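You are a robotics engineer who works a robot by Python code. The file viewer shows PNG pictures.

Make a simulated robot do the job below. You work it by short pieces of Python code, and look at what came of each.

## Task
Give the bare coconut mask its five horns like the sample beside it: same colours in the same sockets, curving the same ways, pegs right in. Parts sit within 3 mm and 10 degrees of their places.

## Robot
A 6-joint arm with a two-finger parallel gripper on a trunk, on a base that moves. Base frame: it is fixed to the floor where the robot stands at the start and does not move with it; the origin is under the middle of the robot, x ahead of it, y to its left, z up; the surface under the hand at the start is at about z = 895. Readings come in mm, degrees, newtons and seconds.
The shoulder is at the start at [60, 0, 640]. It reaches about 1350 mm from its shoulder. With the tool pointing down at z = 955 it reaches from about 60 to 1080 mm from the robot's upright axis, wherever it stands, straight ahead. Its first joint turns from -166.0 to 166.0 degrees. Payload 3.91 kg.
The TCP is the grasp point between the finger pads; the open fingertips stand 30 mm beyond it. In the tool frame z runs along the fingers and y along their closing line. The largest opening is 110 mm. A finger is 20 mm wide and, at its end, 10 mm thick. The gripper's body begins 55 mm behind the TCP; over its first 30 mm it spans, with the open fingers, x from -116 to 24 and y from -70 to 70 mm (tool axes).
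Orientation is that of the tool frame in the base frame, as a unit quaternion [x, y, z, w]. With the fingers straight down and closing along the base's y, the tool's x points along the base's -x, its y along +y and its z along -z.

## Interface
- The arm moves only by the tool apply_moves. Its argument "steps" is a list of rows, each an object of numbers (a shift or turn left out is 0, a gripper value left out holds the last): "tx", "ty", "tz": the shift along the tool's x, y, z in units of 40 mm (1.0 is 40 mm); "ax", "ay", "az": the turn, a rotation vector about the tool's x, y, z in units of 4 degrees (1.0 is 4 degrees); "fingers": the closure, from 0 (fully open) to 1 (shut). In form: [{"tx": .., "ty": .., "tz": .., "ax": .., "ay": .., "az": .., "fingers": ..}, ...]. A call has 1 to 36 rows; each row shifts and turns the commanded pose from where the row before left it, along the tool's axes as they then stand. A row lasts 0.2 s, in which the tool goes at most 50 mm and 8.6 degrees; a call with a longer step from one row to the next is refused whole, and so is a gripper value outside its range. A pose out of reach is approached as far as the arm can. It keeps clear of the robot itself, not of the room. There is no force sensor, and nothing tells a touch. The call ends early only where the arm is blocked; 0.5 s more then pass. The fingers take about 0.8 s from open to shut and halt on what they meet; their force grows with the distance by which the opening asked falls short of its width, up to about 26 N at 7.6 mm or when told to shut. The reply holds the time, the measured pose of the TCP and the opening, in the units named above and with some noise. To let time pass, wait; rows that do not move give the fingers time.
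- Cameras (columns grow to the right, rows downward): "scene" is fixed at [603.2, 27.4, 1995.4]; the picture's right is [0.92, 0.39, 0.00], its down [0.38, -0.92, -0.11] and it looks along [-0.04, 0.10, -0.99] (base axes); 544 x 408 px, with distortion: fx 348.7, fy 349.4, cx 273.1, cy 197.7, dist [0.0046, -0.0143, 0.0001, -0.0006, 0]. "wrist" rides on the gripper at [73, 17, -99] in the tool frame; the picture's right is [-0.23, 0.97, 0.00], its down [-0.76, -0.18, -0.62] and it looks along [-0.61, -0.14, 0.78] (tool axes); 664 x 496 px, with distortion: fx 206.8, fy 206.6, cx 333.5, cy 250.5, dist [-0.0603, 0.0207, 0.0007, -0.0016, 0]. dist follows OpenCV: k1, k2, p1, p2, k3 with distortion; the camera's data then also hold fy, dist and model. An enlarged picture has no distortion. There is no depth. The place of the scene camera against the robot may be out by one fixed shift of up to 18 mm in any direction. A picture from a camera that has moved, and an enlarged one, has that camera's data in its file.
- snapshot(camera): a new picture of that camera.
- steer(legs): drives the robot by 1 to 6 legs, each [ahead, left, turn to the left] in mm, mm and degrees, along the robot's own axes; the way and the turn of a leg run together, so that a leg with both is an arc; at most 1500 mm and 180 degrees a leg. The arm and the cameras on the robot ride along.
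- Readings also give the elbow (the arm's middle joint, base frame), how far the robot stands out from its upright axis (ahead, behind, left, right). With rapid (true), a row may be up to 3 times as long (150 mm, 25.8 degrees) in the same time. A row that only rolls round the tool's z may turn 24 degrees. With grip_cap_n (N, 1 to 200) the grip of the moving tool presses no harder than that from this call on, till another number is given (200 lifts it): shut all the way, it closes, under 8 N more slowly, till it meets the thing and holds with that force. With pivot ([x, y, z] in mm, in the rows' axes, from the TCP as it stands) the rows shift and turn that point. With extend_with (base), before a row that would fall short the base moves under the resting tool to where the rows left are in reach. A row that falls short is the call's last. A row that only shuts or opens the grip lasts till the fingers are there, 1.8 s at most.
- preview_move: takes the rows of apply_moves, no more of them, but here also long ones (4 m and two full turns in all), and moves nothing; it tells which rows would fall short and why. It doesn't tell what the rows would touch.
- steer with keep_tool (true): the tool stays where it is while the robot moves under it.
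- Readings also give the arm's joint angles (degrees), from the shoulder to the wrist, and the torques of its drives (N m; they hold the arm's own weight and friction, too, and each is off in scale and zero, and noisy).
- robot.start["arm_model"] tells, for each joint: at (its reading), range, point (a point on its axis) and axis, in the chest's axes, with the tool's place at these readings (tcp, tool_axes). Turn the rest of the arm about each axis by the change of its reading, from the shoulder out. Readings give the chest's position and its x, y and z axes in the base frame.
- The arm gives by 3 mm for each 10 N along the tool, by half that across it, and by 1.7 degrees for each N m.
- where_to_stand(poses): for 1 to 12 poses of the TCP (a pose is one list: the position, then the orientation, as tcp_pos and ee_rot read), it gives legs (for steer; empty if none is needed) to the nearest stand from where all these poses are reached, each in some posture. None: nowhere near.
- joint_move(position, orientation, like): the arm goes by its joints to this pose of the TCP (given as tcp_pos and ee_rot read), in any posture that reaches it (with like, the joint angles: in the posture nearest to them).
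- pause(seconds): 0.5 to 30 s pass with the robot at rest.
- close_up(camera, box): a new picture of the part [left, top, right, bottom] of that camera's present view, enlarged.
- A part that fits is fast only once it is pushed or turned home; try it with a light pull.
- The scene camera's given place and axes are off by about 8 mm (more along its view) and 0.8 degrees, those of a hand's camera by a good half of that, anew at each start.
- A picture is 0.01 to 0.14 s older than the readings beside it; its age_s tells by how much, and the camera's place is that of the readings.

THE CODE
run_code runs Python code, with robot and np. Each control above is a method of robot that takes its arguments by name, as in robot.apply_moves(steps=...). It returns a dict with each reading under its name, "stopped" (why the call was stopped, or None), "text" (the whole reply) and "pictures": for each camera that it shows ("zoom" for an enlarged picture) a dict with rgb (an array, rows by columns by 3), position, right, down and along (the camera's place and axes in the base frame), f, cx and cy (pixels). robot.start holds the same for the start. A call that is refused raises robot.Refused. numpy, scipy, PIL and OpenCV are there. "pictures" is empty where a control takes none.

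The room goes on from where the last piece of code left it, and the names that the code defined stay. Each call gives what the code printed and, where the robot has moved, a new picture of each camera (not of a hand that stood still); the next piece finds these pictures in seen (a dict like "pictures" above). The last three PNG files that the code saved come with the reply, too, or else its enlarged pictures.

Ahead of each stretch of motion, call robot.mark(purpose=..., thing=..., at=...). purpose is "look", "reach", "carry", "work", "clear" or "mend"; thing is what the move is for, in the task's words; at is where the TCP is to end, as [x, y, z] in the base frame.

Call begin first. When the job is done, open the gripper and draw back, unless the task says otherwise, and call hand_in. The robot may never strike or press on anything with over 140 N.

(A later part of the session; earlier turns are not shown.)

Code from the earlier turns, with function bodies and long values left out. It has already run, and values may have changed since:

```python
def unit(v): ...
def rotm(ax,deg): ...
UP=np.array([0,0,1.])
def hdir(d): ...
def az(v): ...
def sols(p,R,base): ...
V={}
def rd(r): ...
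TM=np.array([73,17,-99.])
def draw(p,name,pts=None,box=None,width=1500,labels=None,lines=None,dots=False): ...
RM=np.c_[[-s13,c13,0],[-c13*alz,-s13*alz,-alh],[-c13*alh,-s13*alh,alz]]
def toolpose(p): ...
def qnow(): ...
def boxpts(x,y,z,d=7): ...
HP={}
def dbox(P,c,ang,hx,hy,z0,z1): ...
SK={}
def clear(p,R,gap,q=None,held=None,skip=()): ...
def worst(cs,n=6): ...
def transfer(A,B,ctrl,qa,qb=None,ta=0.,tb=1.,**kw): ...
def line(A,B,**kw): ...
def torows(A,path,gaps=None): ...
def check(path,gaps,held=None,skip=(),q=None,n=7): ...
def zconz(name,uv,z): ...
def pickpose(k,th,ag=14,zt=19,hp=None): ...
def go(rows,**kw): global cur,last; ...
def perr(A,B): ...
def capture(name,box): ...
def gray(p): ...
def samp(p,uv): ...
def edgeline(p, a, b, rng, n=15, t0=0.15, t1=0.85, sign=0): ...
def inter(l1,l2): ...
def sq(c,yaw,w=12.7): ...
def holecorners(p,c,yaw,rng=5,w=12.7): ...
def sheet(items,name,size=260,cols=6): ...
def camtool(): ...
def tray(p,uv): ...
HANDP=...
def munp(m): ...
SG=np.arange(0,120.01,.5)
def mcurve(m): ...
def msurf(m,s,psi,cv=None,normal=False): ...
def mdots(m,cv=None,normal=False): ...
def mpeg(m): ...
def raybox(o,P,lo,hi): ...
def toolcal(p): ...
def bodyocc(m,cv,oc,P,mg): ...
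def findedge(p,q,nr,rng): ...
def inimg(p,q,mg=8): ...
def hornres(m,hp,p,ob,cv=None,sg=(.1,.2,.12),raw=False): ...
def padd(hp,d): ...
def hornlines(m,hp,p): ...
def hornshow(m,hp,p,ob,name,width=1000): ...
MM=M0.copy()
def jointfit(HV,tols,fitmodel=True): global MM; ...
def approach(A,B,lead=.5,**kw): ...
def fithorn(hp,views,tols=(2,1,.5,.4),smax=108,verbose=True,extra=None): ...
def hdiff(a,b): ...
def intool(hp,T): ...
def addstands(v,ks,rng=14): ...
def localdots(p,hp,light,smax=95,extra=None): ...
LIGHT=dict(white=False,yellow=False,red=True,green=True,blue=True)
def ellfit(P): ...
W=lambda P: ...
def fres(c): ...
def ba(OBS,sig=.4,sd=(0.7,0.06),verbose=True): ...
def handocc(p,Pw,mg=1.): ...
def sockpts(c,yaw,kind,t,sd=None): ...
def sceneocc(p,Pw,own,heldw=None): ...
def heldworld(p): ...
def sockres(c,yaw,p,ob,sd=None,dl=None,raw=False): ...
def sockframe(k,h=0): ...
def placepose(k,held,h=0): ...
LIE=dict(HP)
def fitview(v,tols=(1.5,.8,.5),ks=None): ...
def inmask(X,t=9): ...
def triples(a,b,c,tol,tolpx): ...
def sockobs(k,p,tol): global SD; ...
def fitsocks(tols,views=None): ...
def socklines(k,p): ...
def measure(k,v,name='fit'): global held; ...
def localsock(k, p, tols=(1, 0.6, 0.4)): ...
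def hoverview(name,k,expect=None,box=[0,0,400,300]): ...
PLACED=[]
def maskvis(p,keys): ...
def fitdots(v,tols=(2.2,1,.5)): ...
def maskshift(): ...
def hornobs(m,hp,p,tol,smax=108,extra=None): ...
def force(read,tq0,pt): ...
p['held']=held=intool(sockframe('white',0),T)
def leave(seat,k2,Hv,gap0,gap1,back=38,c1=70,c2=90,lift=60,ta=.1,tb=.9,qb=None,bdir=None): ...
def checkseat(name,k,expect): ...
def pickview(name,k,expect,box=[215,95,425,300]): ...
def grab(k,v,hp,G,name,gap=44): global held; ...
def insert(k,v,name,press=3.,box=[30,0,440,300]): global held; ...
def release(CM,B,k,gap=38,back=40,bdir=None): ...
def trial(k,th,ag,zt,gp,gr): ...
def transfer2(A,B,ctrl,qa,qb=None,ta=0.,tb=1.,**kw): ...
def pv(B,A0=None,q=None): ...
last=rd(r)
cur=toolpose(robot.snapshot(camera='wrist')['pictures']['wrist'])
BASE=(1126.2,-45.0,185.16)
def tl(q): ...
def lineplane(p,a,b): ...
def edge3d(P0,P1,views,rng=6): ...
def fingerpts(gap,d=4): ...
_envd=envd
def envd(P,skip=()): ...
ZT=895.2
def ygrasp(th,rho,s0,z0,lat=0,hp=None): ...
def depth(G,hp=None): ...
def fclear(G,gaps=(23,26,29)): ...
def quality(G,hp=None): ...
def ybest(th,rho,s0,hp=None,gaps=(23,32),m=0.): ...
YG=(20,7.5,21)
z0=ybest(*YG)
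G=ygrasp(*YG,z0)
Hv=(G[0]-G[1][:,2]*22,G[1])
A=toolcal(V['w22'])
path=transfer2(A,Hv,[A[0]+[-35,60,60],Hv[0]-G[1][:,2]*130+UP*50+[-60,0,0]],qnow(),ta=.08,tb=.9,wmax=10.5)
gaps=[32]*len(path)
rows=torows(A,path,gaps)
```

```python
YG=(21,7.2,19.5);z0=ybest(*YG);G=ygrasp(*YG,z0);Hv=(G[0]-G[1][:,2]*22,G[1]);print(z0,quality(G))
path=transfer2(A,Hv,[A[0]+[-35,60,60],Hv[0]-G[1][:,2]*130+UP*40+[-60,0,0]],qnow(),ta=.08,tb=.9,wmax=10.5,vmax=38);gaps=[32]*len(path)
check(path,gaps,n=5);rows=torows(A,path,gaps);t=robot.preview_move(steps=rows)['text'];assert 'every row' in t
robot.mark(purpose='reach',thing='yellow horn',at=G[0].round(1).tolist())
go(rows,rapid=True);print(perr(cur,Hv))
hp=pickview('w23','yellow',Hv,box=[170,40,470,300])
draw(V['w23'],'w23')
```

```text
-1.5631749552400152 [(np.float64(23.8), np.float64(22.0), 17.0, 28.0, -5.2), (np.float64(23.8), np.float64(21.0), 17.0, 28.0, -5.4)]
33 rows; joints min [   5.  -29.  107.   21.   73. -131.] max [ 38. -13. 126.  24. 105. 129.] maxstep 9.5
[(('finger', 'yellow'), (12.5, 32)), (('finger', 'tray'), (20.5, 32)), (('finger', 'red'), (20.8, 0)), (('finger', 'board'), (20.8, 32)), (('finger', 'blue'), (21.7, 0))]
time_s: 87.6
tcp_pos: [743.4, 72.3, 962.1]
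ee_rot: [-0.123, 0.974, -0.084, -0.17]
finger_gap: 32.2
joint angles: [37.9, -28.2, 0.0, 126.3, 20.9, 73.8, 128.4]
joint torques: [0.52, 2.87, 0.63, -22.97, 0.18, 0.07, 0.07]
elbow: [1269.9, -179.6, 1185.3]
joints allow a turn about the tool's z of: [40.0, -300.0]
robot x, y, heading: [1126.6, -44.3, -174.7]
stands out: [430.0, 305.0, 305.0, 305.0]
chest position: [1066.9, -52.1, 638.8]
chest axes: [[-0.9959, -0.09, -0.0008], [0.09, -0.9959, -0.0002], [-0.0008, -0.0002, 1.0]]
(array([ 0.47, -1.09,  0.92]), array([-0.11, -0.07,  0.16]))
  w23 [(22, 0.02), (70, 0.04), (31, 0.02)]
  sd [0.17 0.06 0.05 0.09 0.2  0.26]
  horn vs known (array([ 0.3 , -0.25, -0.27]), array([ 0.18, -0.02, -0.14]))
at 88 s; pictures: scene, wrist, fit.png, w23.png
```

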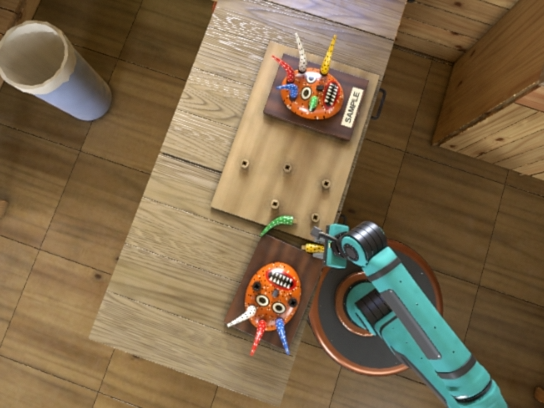

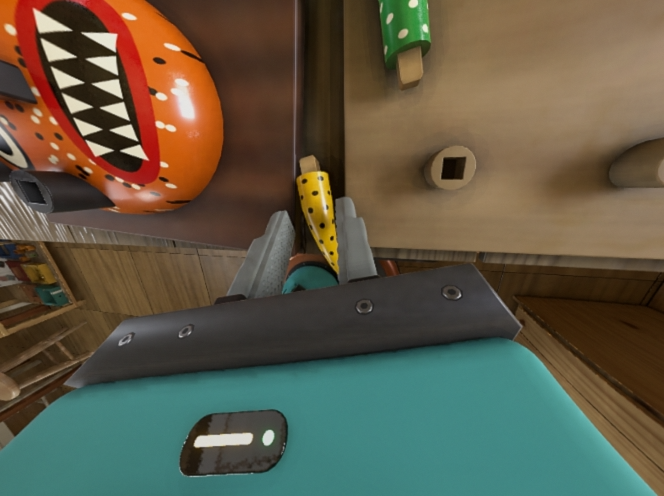

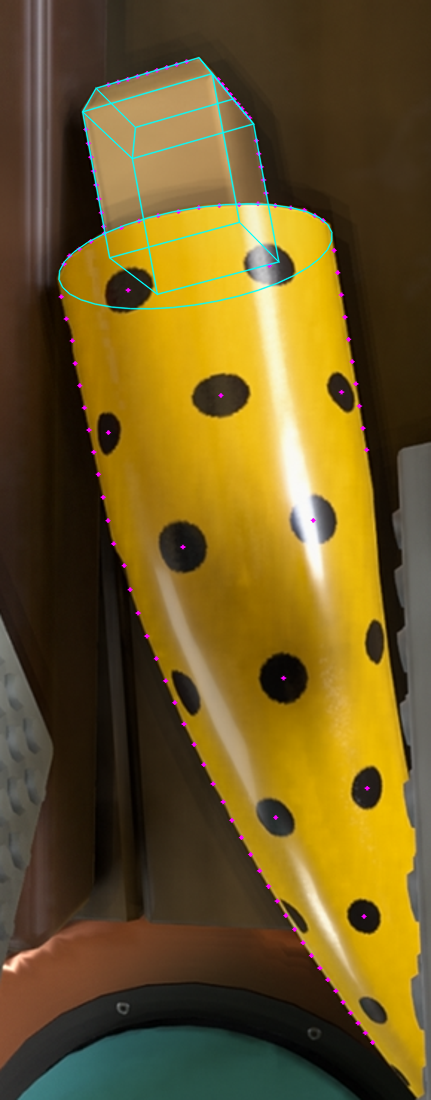

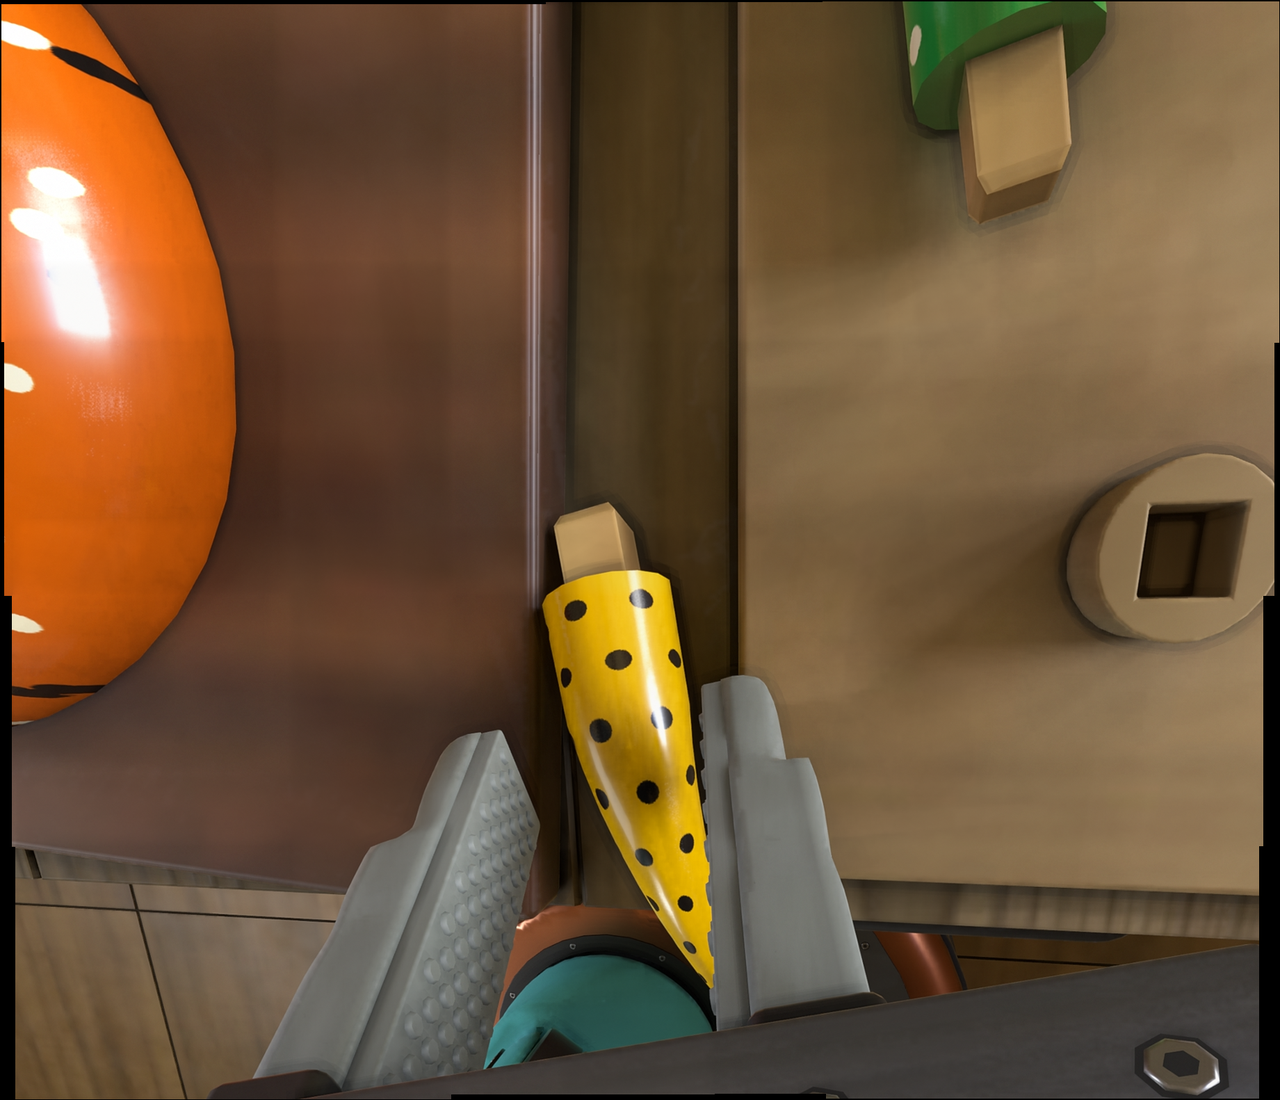

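```python
off=hp[0]-HP['yellow'][0]
G=ygrasp(*YG,z0+.6,hp=hp);A=toolcal(V['w23']);path=approach(A,G,vmax=8,ramp=2);tq0=np.array(last['joint torques'])
robot.mark(purpose='reach',thing='yellow horn',at=G[0].round(1).tolist())
go(torows(A,path));print(force(last,tq0,HP['yellow'][0]))
hp2=pickview('w24','yellow',G,box=[240,110,400,300]);T=toolcal(V['w24'])
print('in tool vs plan',hdiff(intool(hp2,T),intool(hp,G)),depth(T,hp2).round(1),quality(T,hp2))
Tw=(T[0]-(hp2[0]-HP['yellow'][0]),T[1]);print(fclear(Tw,(32,)),fclear(Tw,(23,)))
```

```text
time_s: 88.9
tcp_pos: [737.4, 69.8, 941.6]
ee_rot: [-0.119, 0.975, -0.083, -0.171]
finger_gap: 32.2
joint angles: [36.5, -27.7, 0.0, 128.2, 20.9, 70.9, 129.4]
joint torques: [-0.38, 4.73, 0.78, -21.5, 0.22, 0.2, -0.05]
elbow: [1271.1, -171.2, 1185.8]
joints allow a turn about the tool's z of: [40.0, -300.0]
robot x, y, heading: [1126.6, -44.3, -174.7]
stands out: [437.0, 305.0, 305.0, 305.0]
chest position: [1068.6, -51.4, 638.7]
chest axes: [[-0.9959, -0.09, -0.0007], [0.09, -0.9959, -0.0001], [-0.0007, -0.0002, 1.0]]
(array([1.21, 1.25, 3.07]), array([-0.32,  0.64, -0.26, -0.04,  0.04, -0.11]))
  w24 [(20, 0.03), (65, 0.04), (32, 0.01)]
  sd [0.16 0.05 0.04 0.08 0.18 0.27]
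  horn vs known (array([-0.58, -0.56, -1.27]), array([ 0.2 ,  0.02, -0.02]))
in tool vs plan (array([ 0.36, -0.24,  1.42]), array([-0.  ,  0.08, -0.23])) [-9.3 -6.9 -4.5 -2.1  0.1  2.1  nan  nan] [(np.float64(23.4), np.float64(23.5), 19.0, 29.0, -6.0), (np.float64(24.1), np.float64(22.5), 18.0, 28.0, -6.6)]
[0.71 0.71] [0.69 1.26]
at 89 s; pictures: scene, wrist, fit.png
```

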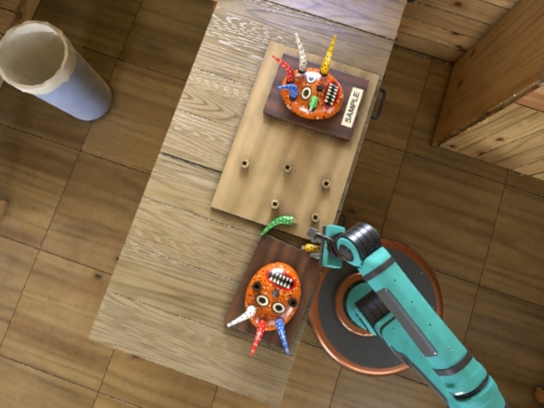

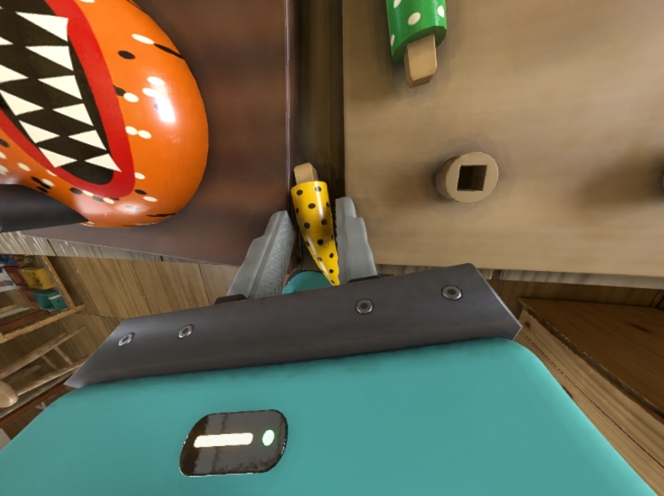

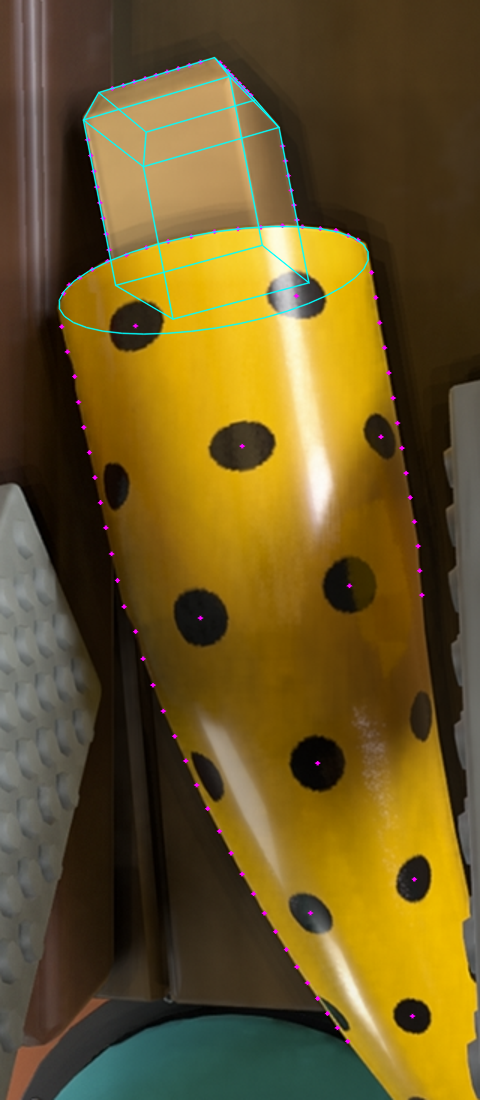

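```python
robot.mark(purpose='reach',thing='yellow horn',at=G[0].round(1).tolist())
h0=intool(hp2,T)
go([{'fingers':1.0}]);print(force(last,tq0,HP['yellow'][0]))
def inhand(name,k,h0,expect):
    global held
    p=capture(name,[240,110,400,300]);p['dl']=np.zeros(6);p['dl'][:3]=(expect[0]-toolpose(p)[0])*.7
    T=toolcal(p);h=(T[0]+T[1]@h0[0],T[1]@h0[1])
    h,ob=fithorn(h,[name],tols=(3,2,1),verbose=False);localdots(p,h,LIGHT[k]);h,ob=fithorn(h,[name],tols=(.8,.5,.4))
    held=intool(h,T);print('  held',held[0],'change',hdiff(held,h0),depth(T,h).round(1),quality(T,h));hornshow(MM,h,p,ob[name],'fit');return h,T
h,T=inhand('w25','yellow',h0,Tw)
```

```text
time_s: 89.4
tcp_pos: [737.6, 69.3, 941.8]
ee_rot: [-0.12, 0.975, -0.08, -0.172]
finger_gap: 22.5
joint angles: [36.4, -27.9, 0.0, 128.3, 20.7, 70.6, 129.4]
joint torques: [0.66, 4.24, 0.52, -20.72, -0.36, 0.13, -0.05]
elbow: [1273.4, -175.4, 1187.6]
joints allow a turn about the tool's z of: [40.0, -300.0]
robot x, y, heading: [1126.6, -44.3, -174.7]
stands out: [437.0, 305.0, 305.0, 305.0]
chest position: [1068.6, -51.6, 638.7]
chest axes: [[-0.9959, -0.0901, -0.0007], [0.0901, -0.9959, -0.0003], [-0.0007, -0.0004, 1.0]]
(array([-0.18, -0.79,  3.84]), array([-0.16, -0.09,  0.02, -0.03, -0.02, -0.14]))
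  w25 [(12, 0.02), (41, 0.03), (32, 0.01)]
  sd [0.19 0.07 0.07 0.11 0.25 0.33]
  held [15.82 -0.08 43.61] change (array([-0.17,  0.16, -0.45]), array([0.11, 0.08, 0.1 ])) [-8.8 -6.5 -4.1 -1.7  0.5  2.5  nan  nan] [(np.float64(23.8), np.float64(22.0), 18.0, 28.0, -5.6), (np.float64(23.8), np.float64(22.5), 18.0, 28.0, -6.1)]
at 89 s; pictures: scene, wrist, fit.png
```

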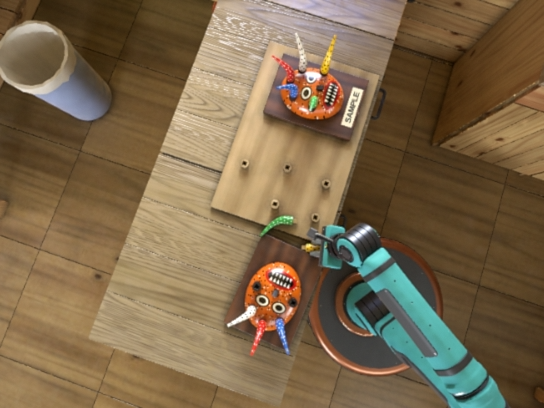

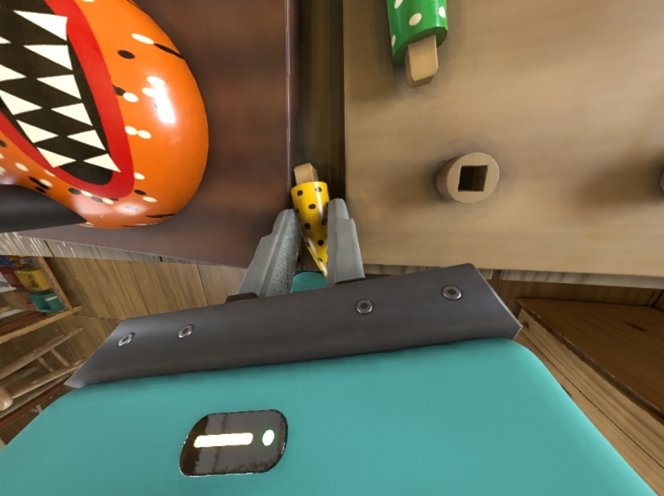

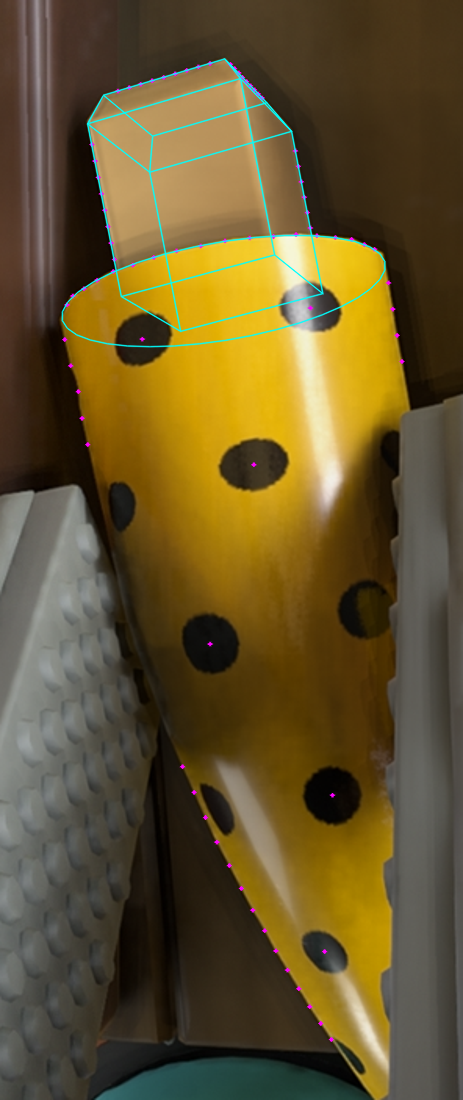

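```python
A=(T[0]-(h[0]-HP['yellow'][0]),T[1]);LIE['yellow']=HP.pop('yellow')
Pl=placepose('yellow',held,0);print(Pl[0],sols(*Pl,BASE)[0].round(0),worst([clear(*Pl,32,sols(*Pl,BASE)[0])],6))
path=[(A[0]+UP*d+[0,.1*d,0],A[1]) for d in(2,6.5,11)]
robot.mark(purpose='carry',thing='yellow horn',at=Pl[0].round(1).tolist())
go(torows(A,path));A=path[-1];print(force(last,tq0,LIE['yellow'][0]))
h,T=inhand('w26','yellow',held,A)
```

```text
[ 638.65 -101.94 1016.75] [-10. -32. 130. -31.  35.  40.] [(('rail', 'blue'), (10.6, 0)), (('finger', 'sock_yellow'), (13.4, 0)), (('finger', 'white'), (22.0, 0)), (('finger', 'sock_white'), (27.6, 0)), (('cam', 'blue'), (27.8, 0)), (('finger', 'nose'), (28.1, 0))]
time_s: 90.5
tcp_pos: [738.1, 70.8, 952.0]
ee_rot: [-0.12, 0.975, -0.08, -0.172]
finger_gap: 22.5
joint angles: [36.6, -27.9, 0.0, 127.1, 20.6, 71.8, 129.7]
joint torques: [0.11, 3.75, 0.44, -22.78, 0.19, 0.16, -0.01]
elbow: [1270.6, -174.3, 1188.4]
joints allow a turn about the tool's z of: [40.0, -300.0]
robot x, y, heading: [1126.6, -44.3, -174.7]
stands out: [436.0, 305.0, 305.0, 305.0]
chest position: [1068.6, -51.4, 638.7]
chest axes: [[-0.9959, -0.09, -0.0008], [0.09, -0.9959, -0.0002], [-0.0007, -0.0002, 1.0]]
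(array([0.23, 0.41, 0.71]), array([-0.24,  0.63, -0.24, -0.03,  0.04, -0.08]))
  w26 [(12, 0.02), (41, 0.03), (32, 0.01)]
  sd [0.19 0.07 0.07 0.11 0.25 0.32]
  held [15.81 -0.07 43.61] change (array([-0.  ,  0.01, -0.  ]), array([-0.01, -0.  , -0.02])) [-8.8 -6.5 -4.1 -1.7  0.5  2.5  nan  nan] [(np.float64(23.8), np.float64(23.0), 18.0, 28.0, -5.6), (np.float64(23.8), np.float64(22.5), 18.0, 28.0, -6.1)]
at 90 s; pictures: scene, wrist, fit.png
```

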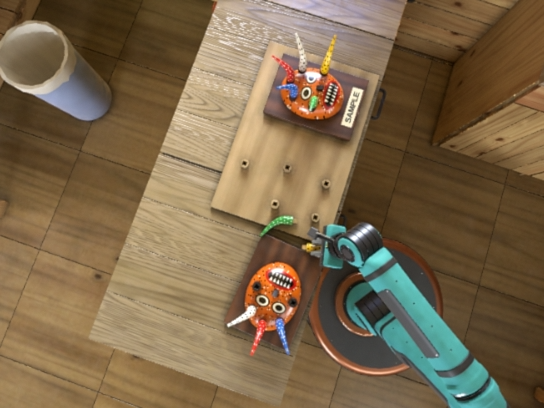

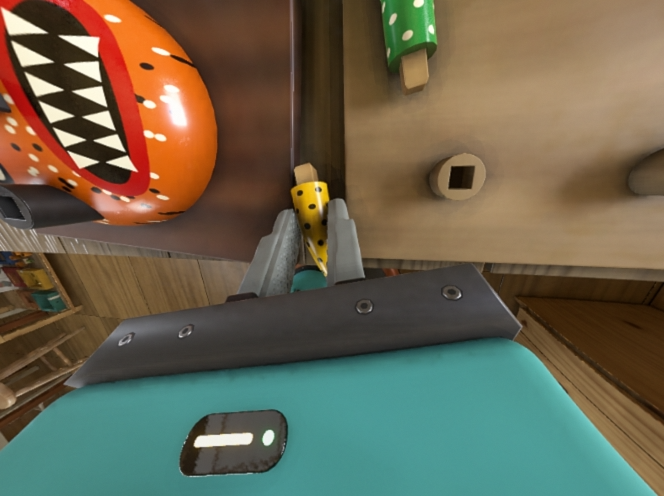

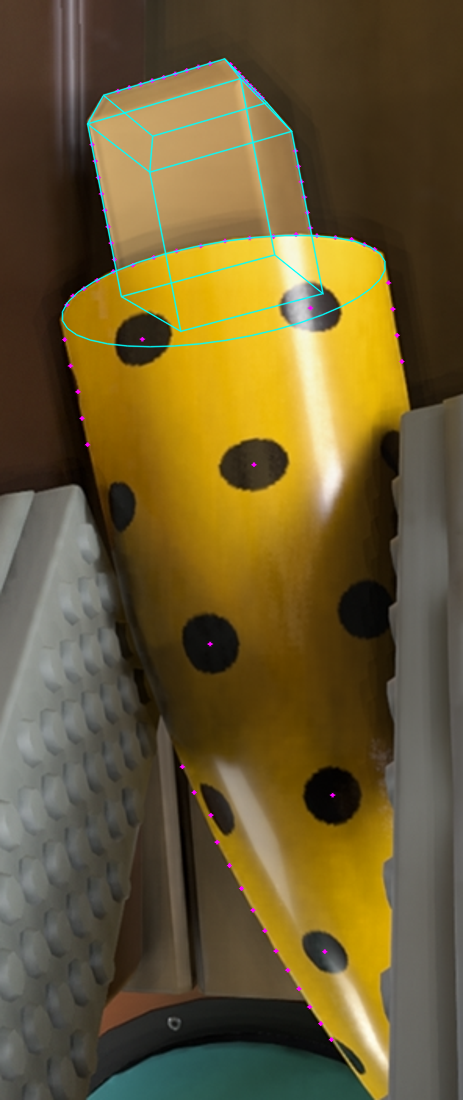

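```python
Hv=placepose('yellow',held,23)
path=transfer(A,Hv,[A[0]+UP*150,Hv[0]+UP*75+[0,55,0]],qnow(),ta=.1,tb=.85)
check(path,24,held=held,n=10);rows=torows(A,path);print(robot.preview_move(steps=rows+torows(Hv,[placepose('yellow',held,-4)]))['text'])
print(np.array([p for p,R in path]).round(0))
```

```text
28 rows; joints min [-10. -33. 116. -29.  37.  25.] max [ 36. -28. 127.  20.  77. 132.] maxstep 6.0
[(('held', 'sock_yellow'), (8.0, 27)), (('held', 'board'), (8.4, 0)), (('held', 'tray'), (14.2, 0)), (('held', 'table'), (15.7, 0)), (('finger', 'board'), (19.6, 0)), (('finger', 'tray'), (20.4, 0)), (('held', 'mask'), (25.5, 27)), (('rail', 'blue'), (27.5, 27)), (('cam', 'blue'), (29.8, 27)), (('finger', 'white'), (30.2, 27))]
every row is in reach
[[ 737.   71.  962.]
 [ 735.   69.  984.]
 [ 730.   62. 1016.]
 [ 725.   56. 1032.]
 [ 721.   51. 1042.]
 [ 717.   46. 1049.]
 [ 714.   41. 1056.]
 [ 710.   36. 1061.]
 [ 707.   32. 1065.]
 [ 704.   27. 1069.]
 [ 700.   23. 1072.]
 [ 697.   19. 1075.]
 [ 694.   14. 1077.]
 [ 691.    9. 1079.]
 [ 687.    5. 1081.]
 [ 684.   -0. 1082.]
 [ 681.   -5. 1083.]
 [ 678.  -10. 1084.]
 [ 674.  -16. 1085.]
 [ 671.  -21. 1085.]
 [ 667.  -27. 1085.]
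 [ 664.  -34. 1084.]
 [ 660.  -41. 1082.]
 [ 655.  -49. 1080.]
 [ 649.  -62. 1075.]
 [ 641.  -85. 1058.]
 [ 639.  -98. 1044.]
 [ 639. -102. 1040.]]
at 90 s; pictures: scene, wrist
```

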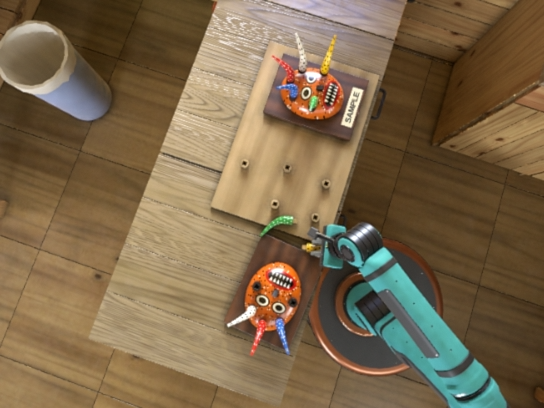

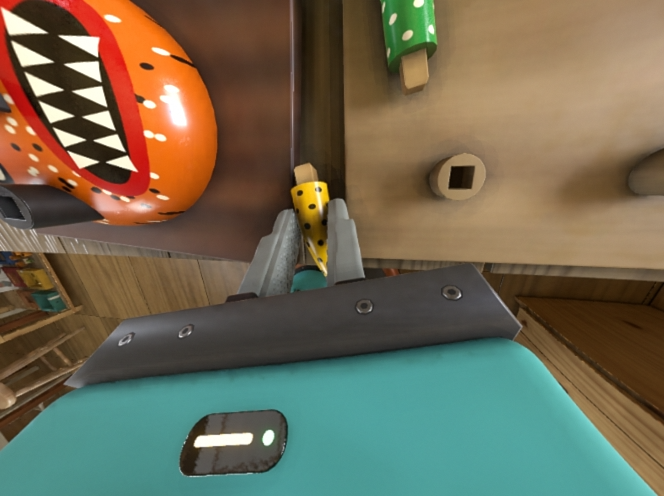

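```python
robot.mark(purpose='carry',thing='yellow horn',at=Pl[0].round(1).tolist())
go(rows);print(perr(cur,Hv))
p=hoverview('w27','yellow',Hv,box=[160,0,570,290])
draw(p,'w27',dots=True,lines=sum([socklines(k,p) for k in SK],[]))
rel=measure('yellow','w27')
localsock('yellow',p);rel=measure('yellow','w27')
```

```text
time_s: 96.5
tcp_pos: [639.6, -102.4, 1040.1]
ee_rot: [0.891, -0.056, -0.45, -0.024]
finger_gap: 22.5
joint angles: [-9.8, -32.1, 0.0, 127.5, -29.5, 36.8, 38.1]
joint torques: [0.6, 6.95, 0.25, -23.77, -0.59, -0.79, 0.02]
elbow: [1334.6, 20.3, 1164.2]
joints allow a turn about the tool's z of: [130.0, -210.0]
robot x, y, heading: [1126.6, -44.3, -174.7]
stands out: [532.0, 305.0, 305.0, 305.0]
chest position: [1068.7, -51.2, 638.7]
chest axes: [[-0.9959, -0.09, -0.0005], [0.09, -0.9959, 0.0001], [-0.0005, 0.0001, 1.0]]
(array([ 0.15, -1.34, -1.6 ]), array([-0.25,  0.06, -0.03]))
  w27 dl [ 0.86  1.63  1.64 -0.03 -0.   -0.08] dots {np.str_('m5'): 0.5, np.str_('m59'): 0.6, np.str_('m61'): 1.0, np.str_('m62'): 0.4, np.str_('m75'): 1.6, np.str_('m76'): 2.6, np.str_('m78'): 0.6, np.str_('m79'): 0.2, np.str_('m80'): 2.9, np.str_('m81'): 1.4, np.str_('m82'): 0.8, np.str_('m86'): 0.7, np.str_('m87'): 0.3, np.str_('m88'): 0.4, np.str_('m91'): 0.4} sd [0.09 0.16 0.11]
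  w27 [(12, 0.02), (41, 0.04), (32, 0.11)]
  sd [0.22 0.09 0.08 0.14 0.28 0.41]
  held [15.83 -0.09 43.72] change (array([ 0.02, -0.02,  0.11]), array([0.06, 0.11, 0.13]))
  in socket frame: base [-0.95 -0.33 22.93] peg tip [-0.96 -0.23  7.93] turn [ 0.36  0.05 -0.23]
  local socket shift [-0.04  0.06  0.11] [12.85 13.34]
  w27 [(12, 0.02), (41, 0.04), (32, 0.11)]
  sd [0.22 0.09 0.08 0.14 0.28 0.41]
  held [15.83 -0.09 43.72] change (array([ 0., -0., -0.]), array([ 0., -0., -0.]))
  in socket frame: base [-0.91 -0.39 23.05] peg tip [-0.93 -0.29  8.05] turn [ 0.36  0.05 -0.23]
at 96 s; pictures: scene, wrist, w27.png, fit.png
```

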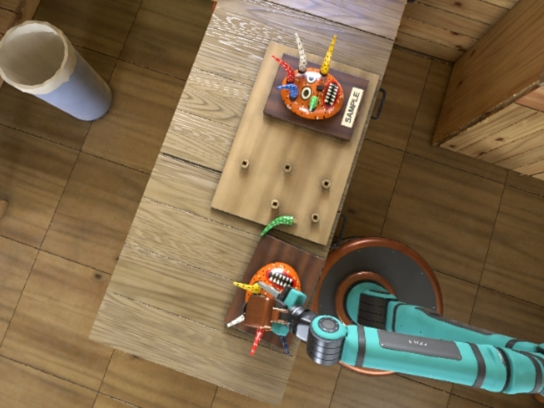

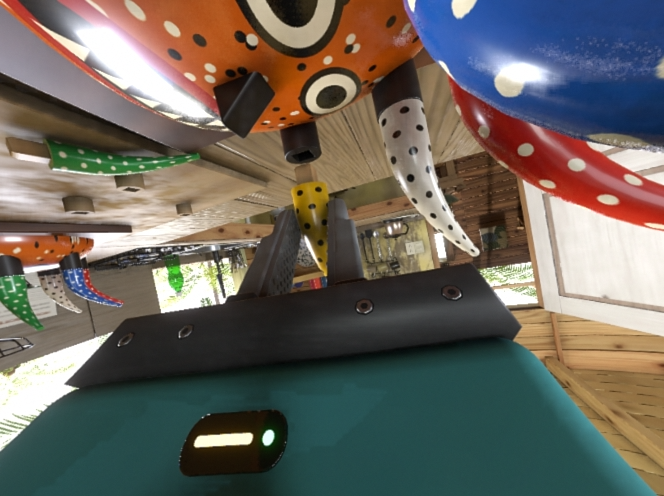

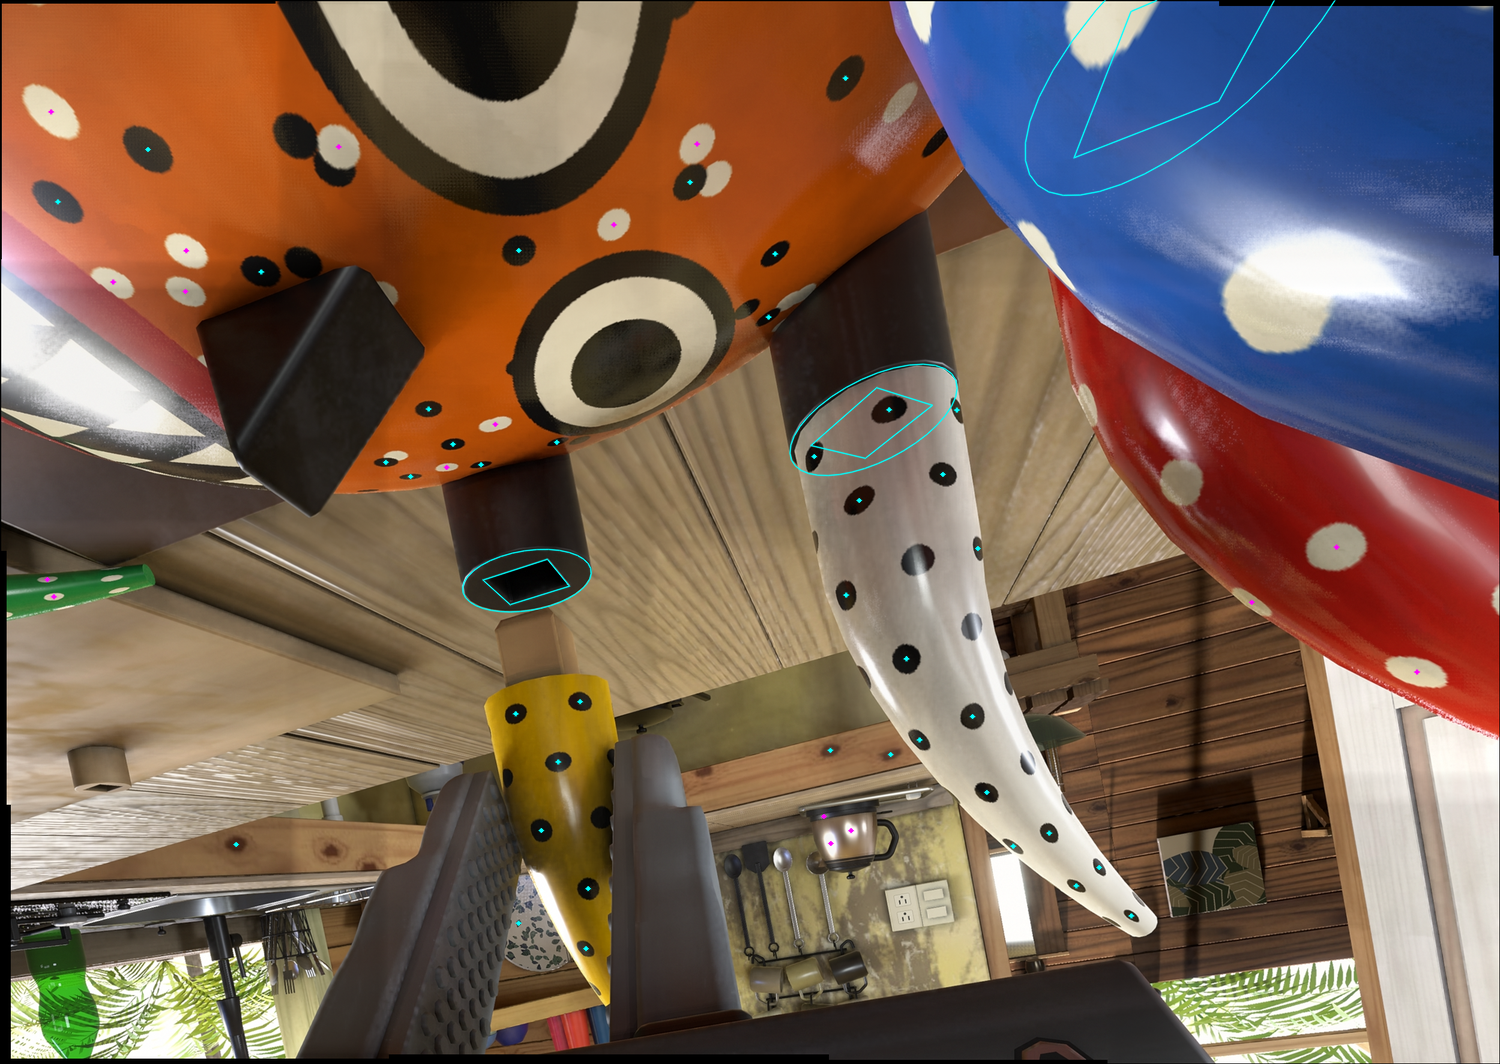

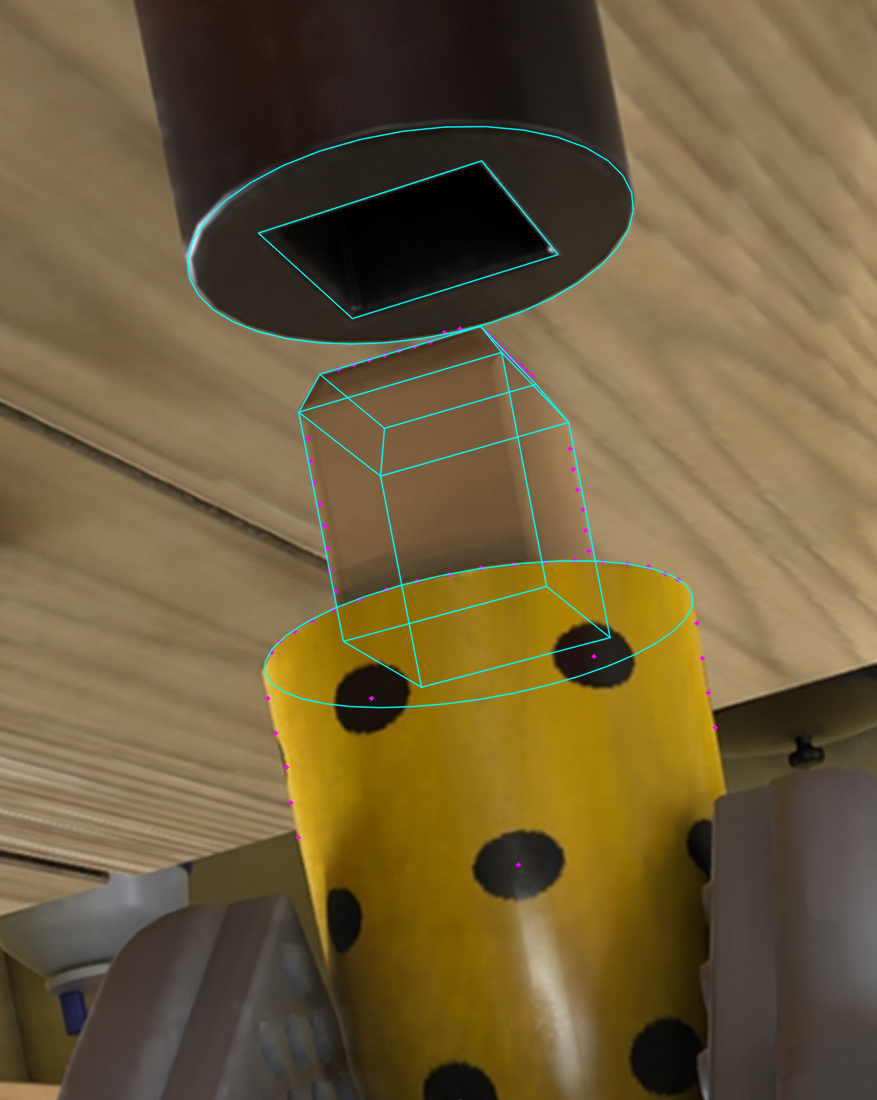

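```python
CM,B,tq0=insert('yellow','w27','w28',press=2.8,box=[160,0,570,290])
```

```text
time_s: 98.3
tcp_pos: [637.9, -103.0, 1016.9]
ee_rot: [0.889, -0.051, -0.454, -0.024]
finger_gap: 22.5
joint angles: [-9.6, -32.0, 0.0, 130.0, -31.5, 33.9, 39.9]
joint torques: [-0.23, 9.54, 0.48, -18.34, -0.21, 0.34, 0.04]
elbow: [1335.6, 17.8, 1166.2]
joints allow a turn about the tool's z of: [130.0, -210.0]
robot x, y, heading: [1126.6, -44.3, -174.7]
stands out: [532.0, 305.0, 305.0, 305.0]
chest position: [1068.9, -51.2, 638.8]
chest axes: [[-0.9959, -0.09, -0.0002], [0.09, -0.9959, 0.0001], [-0.0003, 0.0001, 1.0]]
(array([-0.83,  0.29, -0.08]), array([-0.03,  0.53,  0.27])) (array([-0.89, -0.04,  6.89]), array([-0.8 , -0.23,  0.25, -0.13, -0.02,  0.02]))
  w28 dl [ 0.36  0.12 -0.26 -0.02  0.02 -0.02] dots {np.str_('m59'): 0.2, np.str_('m61'): 0.9, np.str_('m62'): 0.2, np.str_('m76'): 2.0, np.str_('m78'): 0.3, np.str_('m79'): 0.6, np.str_('m80'): 2.1, np.str_('m81'): 2.9, np.str_('m85'): 4.5, np.str_('m86'): 1.1, np.str_('m87'): 0.4, np.str_('m88'): 0.2, np.str_('m91'): 0.3, np.str_('m100'): 8.2} sd [0.09 0.11 0.1 ]
  w28 [(12, 0.01), (42, 0.04), (0, None)]
  sd [0.36 0.14 0.08 0.23 0.51 0.45]
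  held [15.98 -0.16 43.46] change (array([ 0.15, -0.07, -0.26]), array([ 0.08,  0.5 , -0.16]))
  in socket frame: base [ 0.54 -0.33 -0.03] peg tip [  0.55  -0.35 -15.03] turn [-0.07 -0.03  0.28]
at 98 s; pictures: scene, wrist, fit.png
```

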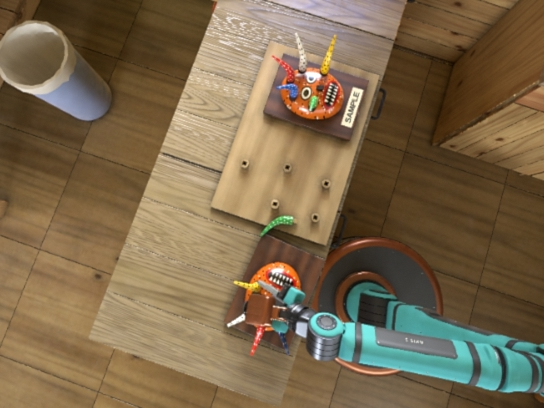

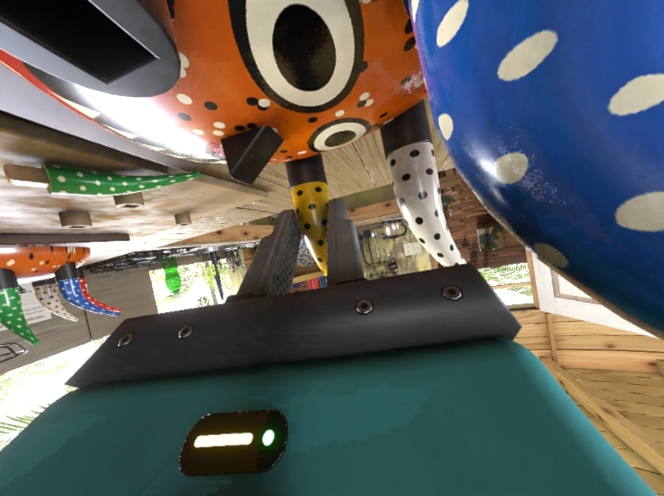

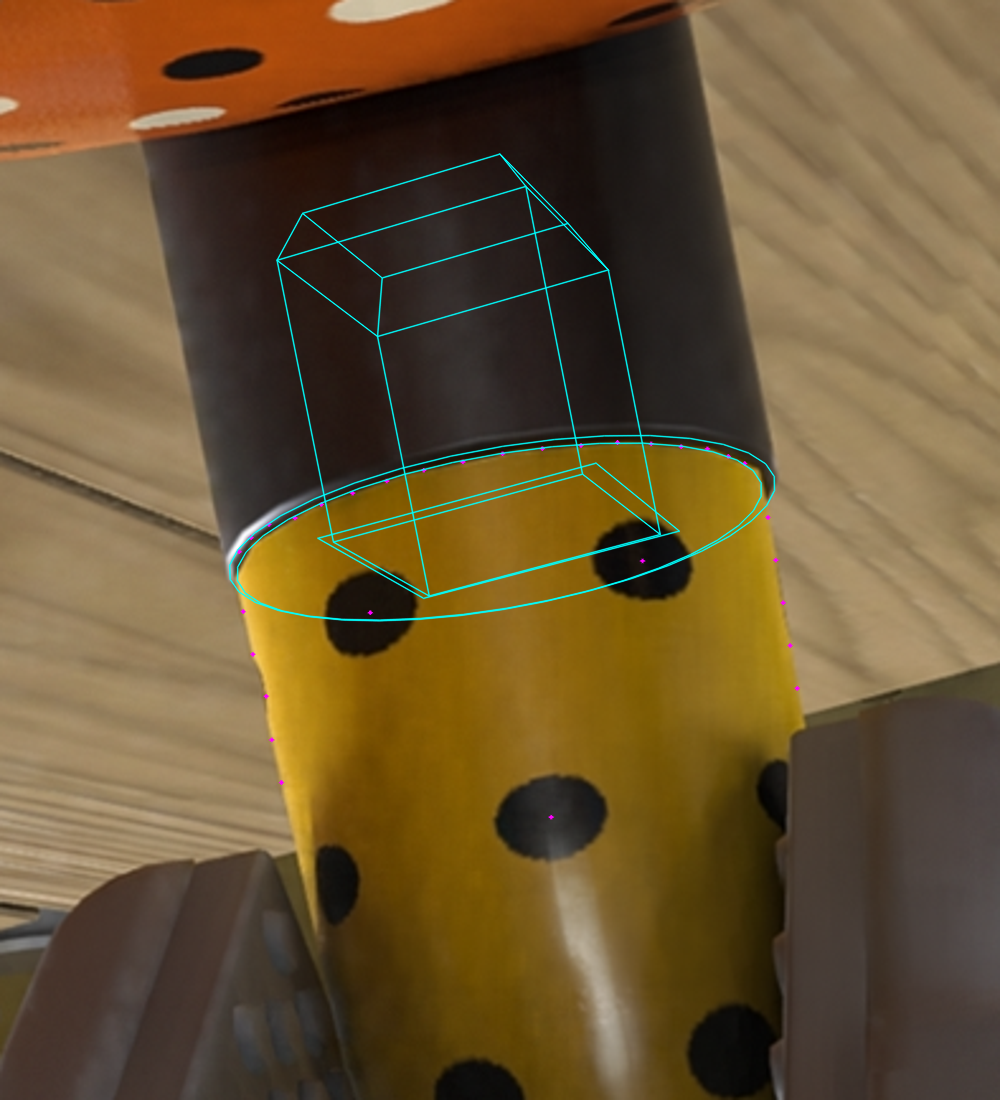

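```python
HP['yellow']=sockframe('yellow',0);PLACED.append('yellow')
bd=unit(hdir(10)*.65+UP*.76)
w=worst([clear(B[0]+bd*t,B[1],34) for t in np.linspace(0,40,9)],5);print(w)
assert dict(w).get(('rail','blue'),(99,))[0]>9
CM=release(CM,B,'yellow',gap=34,back=40,bdir=bd)
hp=checkseat('w29','yellow',CM)
for th in(30,33): trial('green',th,15,23.6,44,38)
```

```text
[(('finger', 'yellow'), (4.9, 1)), (('rail', 'blue'), (10.3, 0)), (('finger', 'sock_yellow'), (13.8, 0)), (('finger', 'white'), (21.1, 0)), (('finger', 'sock_white'), (26.8, 0))]
5 rows; joints min [-10. -35. 128. -31.  34.  36.] max [-10. -32. 130. -28.  39.  40.] maxstep 1.5
[(('finger', 'yellow'), (4.8, 1)), (('rail', 'blue'), (9.9, 0)), (('finger', 'sock_yellow'), (13.2, 0)), (('finger', 'white'), (21.0, 0))]
time_s: 100.9
tcp_pos: [664.4, -98.3, 1044.5]
ee_rot: [0.892, -0.049, -0.449, -0.025]
finger_gap: 33.7
joint angles: [-10.3, -34.8, 0.0, 128.1, -28.8, 38.8, 36.5]
joint torques: [0.13, 9.11, 0.63, -23.8, -0.63, -0.82, 0.1]
elbow: [1358.0, 27.4, 1155.2]
joints allow a turn about the tool's z of: [130.0, -210.0]
robot x, y, heading: [1126.6, -44.3, -174.7]
stands out: [508.0, 322.0, 305.0, 305.0]
chest position: [1068.9, -51.2, 638.8]
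chest axes: [[-0.9959, -0.09, -0.0003], [0.09, -0.9959, 0.0002], [-0.0003, 0.0001, 1.0]]
  w29 dl [ 0.03 -1.81  1.21  0.02 -0.02 -0.01] dots {np.str_('m59'): 0.1, np.str_('m61'): 0.2, np.str_('m62'): 0.7, np.str_('m76'): 1.9, np.str_('m78'): 0.1, np.str_('m79'): 0.5, np.str_('m80'): 2.3, np.str_('m81'): 1.5, np.str_('m82'): 0.6, np.str_('m85'): 3.6, np.str_('m86'): 0.8, np.str_('m87'): 0.4, np.str_('m88'): 0.4, np.str_('m91'): 0.2, np.str_('hg39'): 0.1, np.str_('hg41'): 0.3, np.str_('hg42'): 0.0, np.str_('hg43'): 0.1, np.str_('hg44'): 0.2, np.str_('hg48'): 0.2} sd [0.1  0.06 0.1 ]
  w29 [(16, 0.06), (74, 0.04), (0, None)]
  sd [0.35 0.11 0.19 0.23 0.58 0.42]
  seated yellow [ 0.44 -0.32 -0.06] [0.08 0.15 0.32]
green 30 pick [ 18.  -1. 108. -14.  99. -28.] [(('finger', 'tray'), 1.5), (('finger', 'green'), 9.7), (('finger', 'table'), 13.5), (('finger', 'S4'), 13.9), (('copper', 'tray'), 22.1)]
     place [  29.  -20.  127.   55.  102. -116.] [(('finger', 'sock_green'), 6.4), (('finger', 'mask'), 13.7), (('finger', 'nose'), 13.8), (('finger', 'blue'), 42.6), (('finger', 'sock_blue'), 46.6), (('rail', 'mask'), 53.5)]
green 33 pick [ 18.  -0. 108. -16. 101. -28.] [(('finger', 'tray'), 1.2), (('finger', 'green'), 9.8), (('finger', 'S4'), 12.7), (('finger', 'table'), 13.2), (('copper', 'tray'), 14.8)]
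     place [  28.  -21.  126.   53.  100. -115.] [(('finger', 'sock_green'), 6.3), (('finger', 'mask'), 13.7), (('finger', 'nose'), 13.8), (('finger', 'blue'), 42.3), (('finger', 'sock_blue'), 46.1), (('rail', 'mask'), 56.9)]
at 101 s; pictures: scene, wrist, fit.png
```

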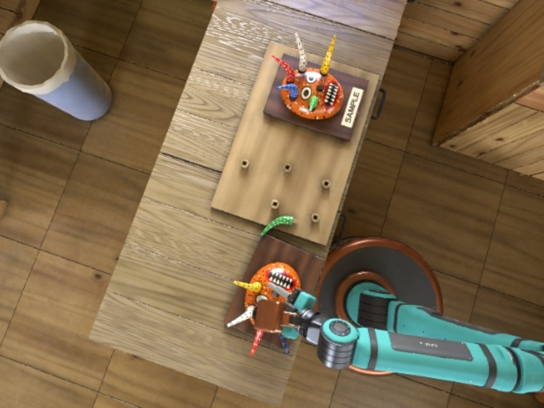

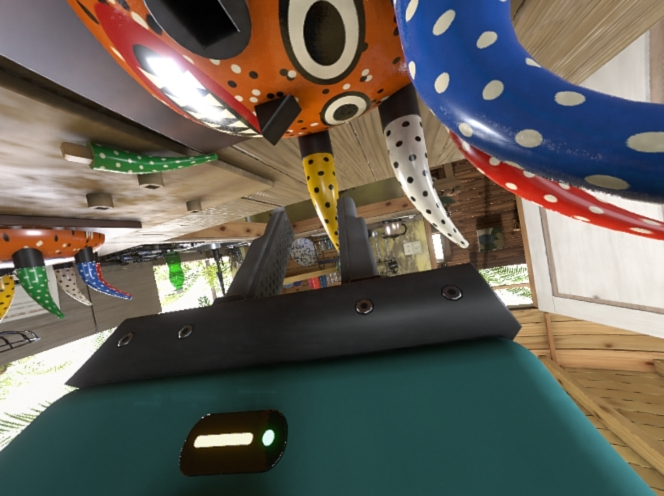

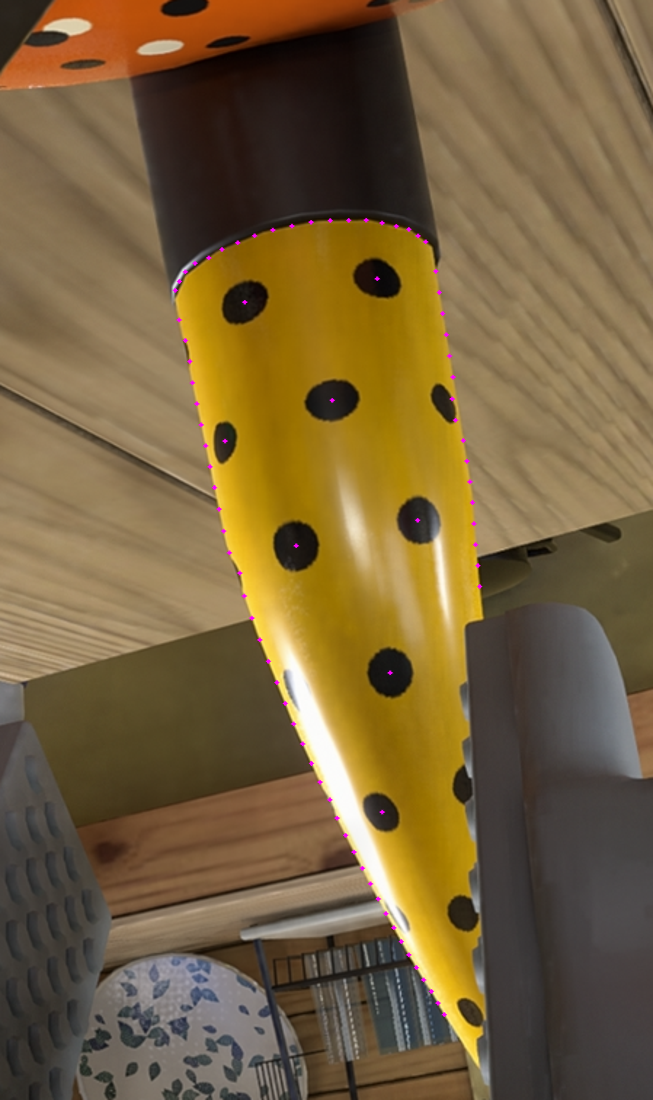

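```python
A=toolcal(V['w29'])
G=pickpose('green',31,ag=15,zt=23.7);Hv=(G[0]-G[1][:,2]*24,G[1])
path=transfer2(A,Hv,[A[0]+[15,70,40],Hv[0]-G[1][:,2]*70+UP*60+[50,0,0]],qnow(),ta=.1,tb=.92);gaps=np.interp(np.linspace(0,1,len(path)),[0,.3,.7],[34,34,42])
check(path,gaps,n=10);rows=torows(A,path,gaps);print(robot.preview_move(steps=rows)['text']);print(np.array([p for p,R in path]).round(0))
```

```text
17 rows; joints min [ -9. -35. 104. -28.  39. -28.] max [ 18.  -0. 128. -15. 102.  36.] maxstep 6.0
[(('finger', 'green'), (11.2, 16)), (('finger', 'S4'), (15.5, 16)), (('finger', 'tray'), (22.1, 16)), (('finger', 'yellow'), (22.7, 0)), (('rail', 'blue'), (28.4, 0)), (('finger', 'board'), (33.6, 16)), (('finger', 'table'), (34.1, 16)), (('copper', 'tray'), (40.3, 16)), (('finger', 'nose'), (40.7, 0)), (('finger', 'white'), (44.1, 0))]
every row is in reach
[[ 665.  -90. 1049.]
 [ 666.  -69. 1058.]
 [ 663.  -41. 1065.]
 [ 659.  -21. 1067.]
 [ 654.   -5. 1067.]
 [ 650.    8. 1066.]
 [ 645.   21. 1064.]
 [ 641.   32. 1061.]
 [ 636.   43. 1057.]
 [ 632.   53. 1052.]
 [ 627.   63. 1045.]
 [ 622.   73. 1037.]
 [ 616.   82. 1026.]
 [ 610.   92. 1010.]
 [ 604.  102.  985.]
 [ 600.  105.  966.]
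 [ 599.  106.  960.]]
at 101 s; pictures: scene, wrist
```

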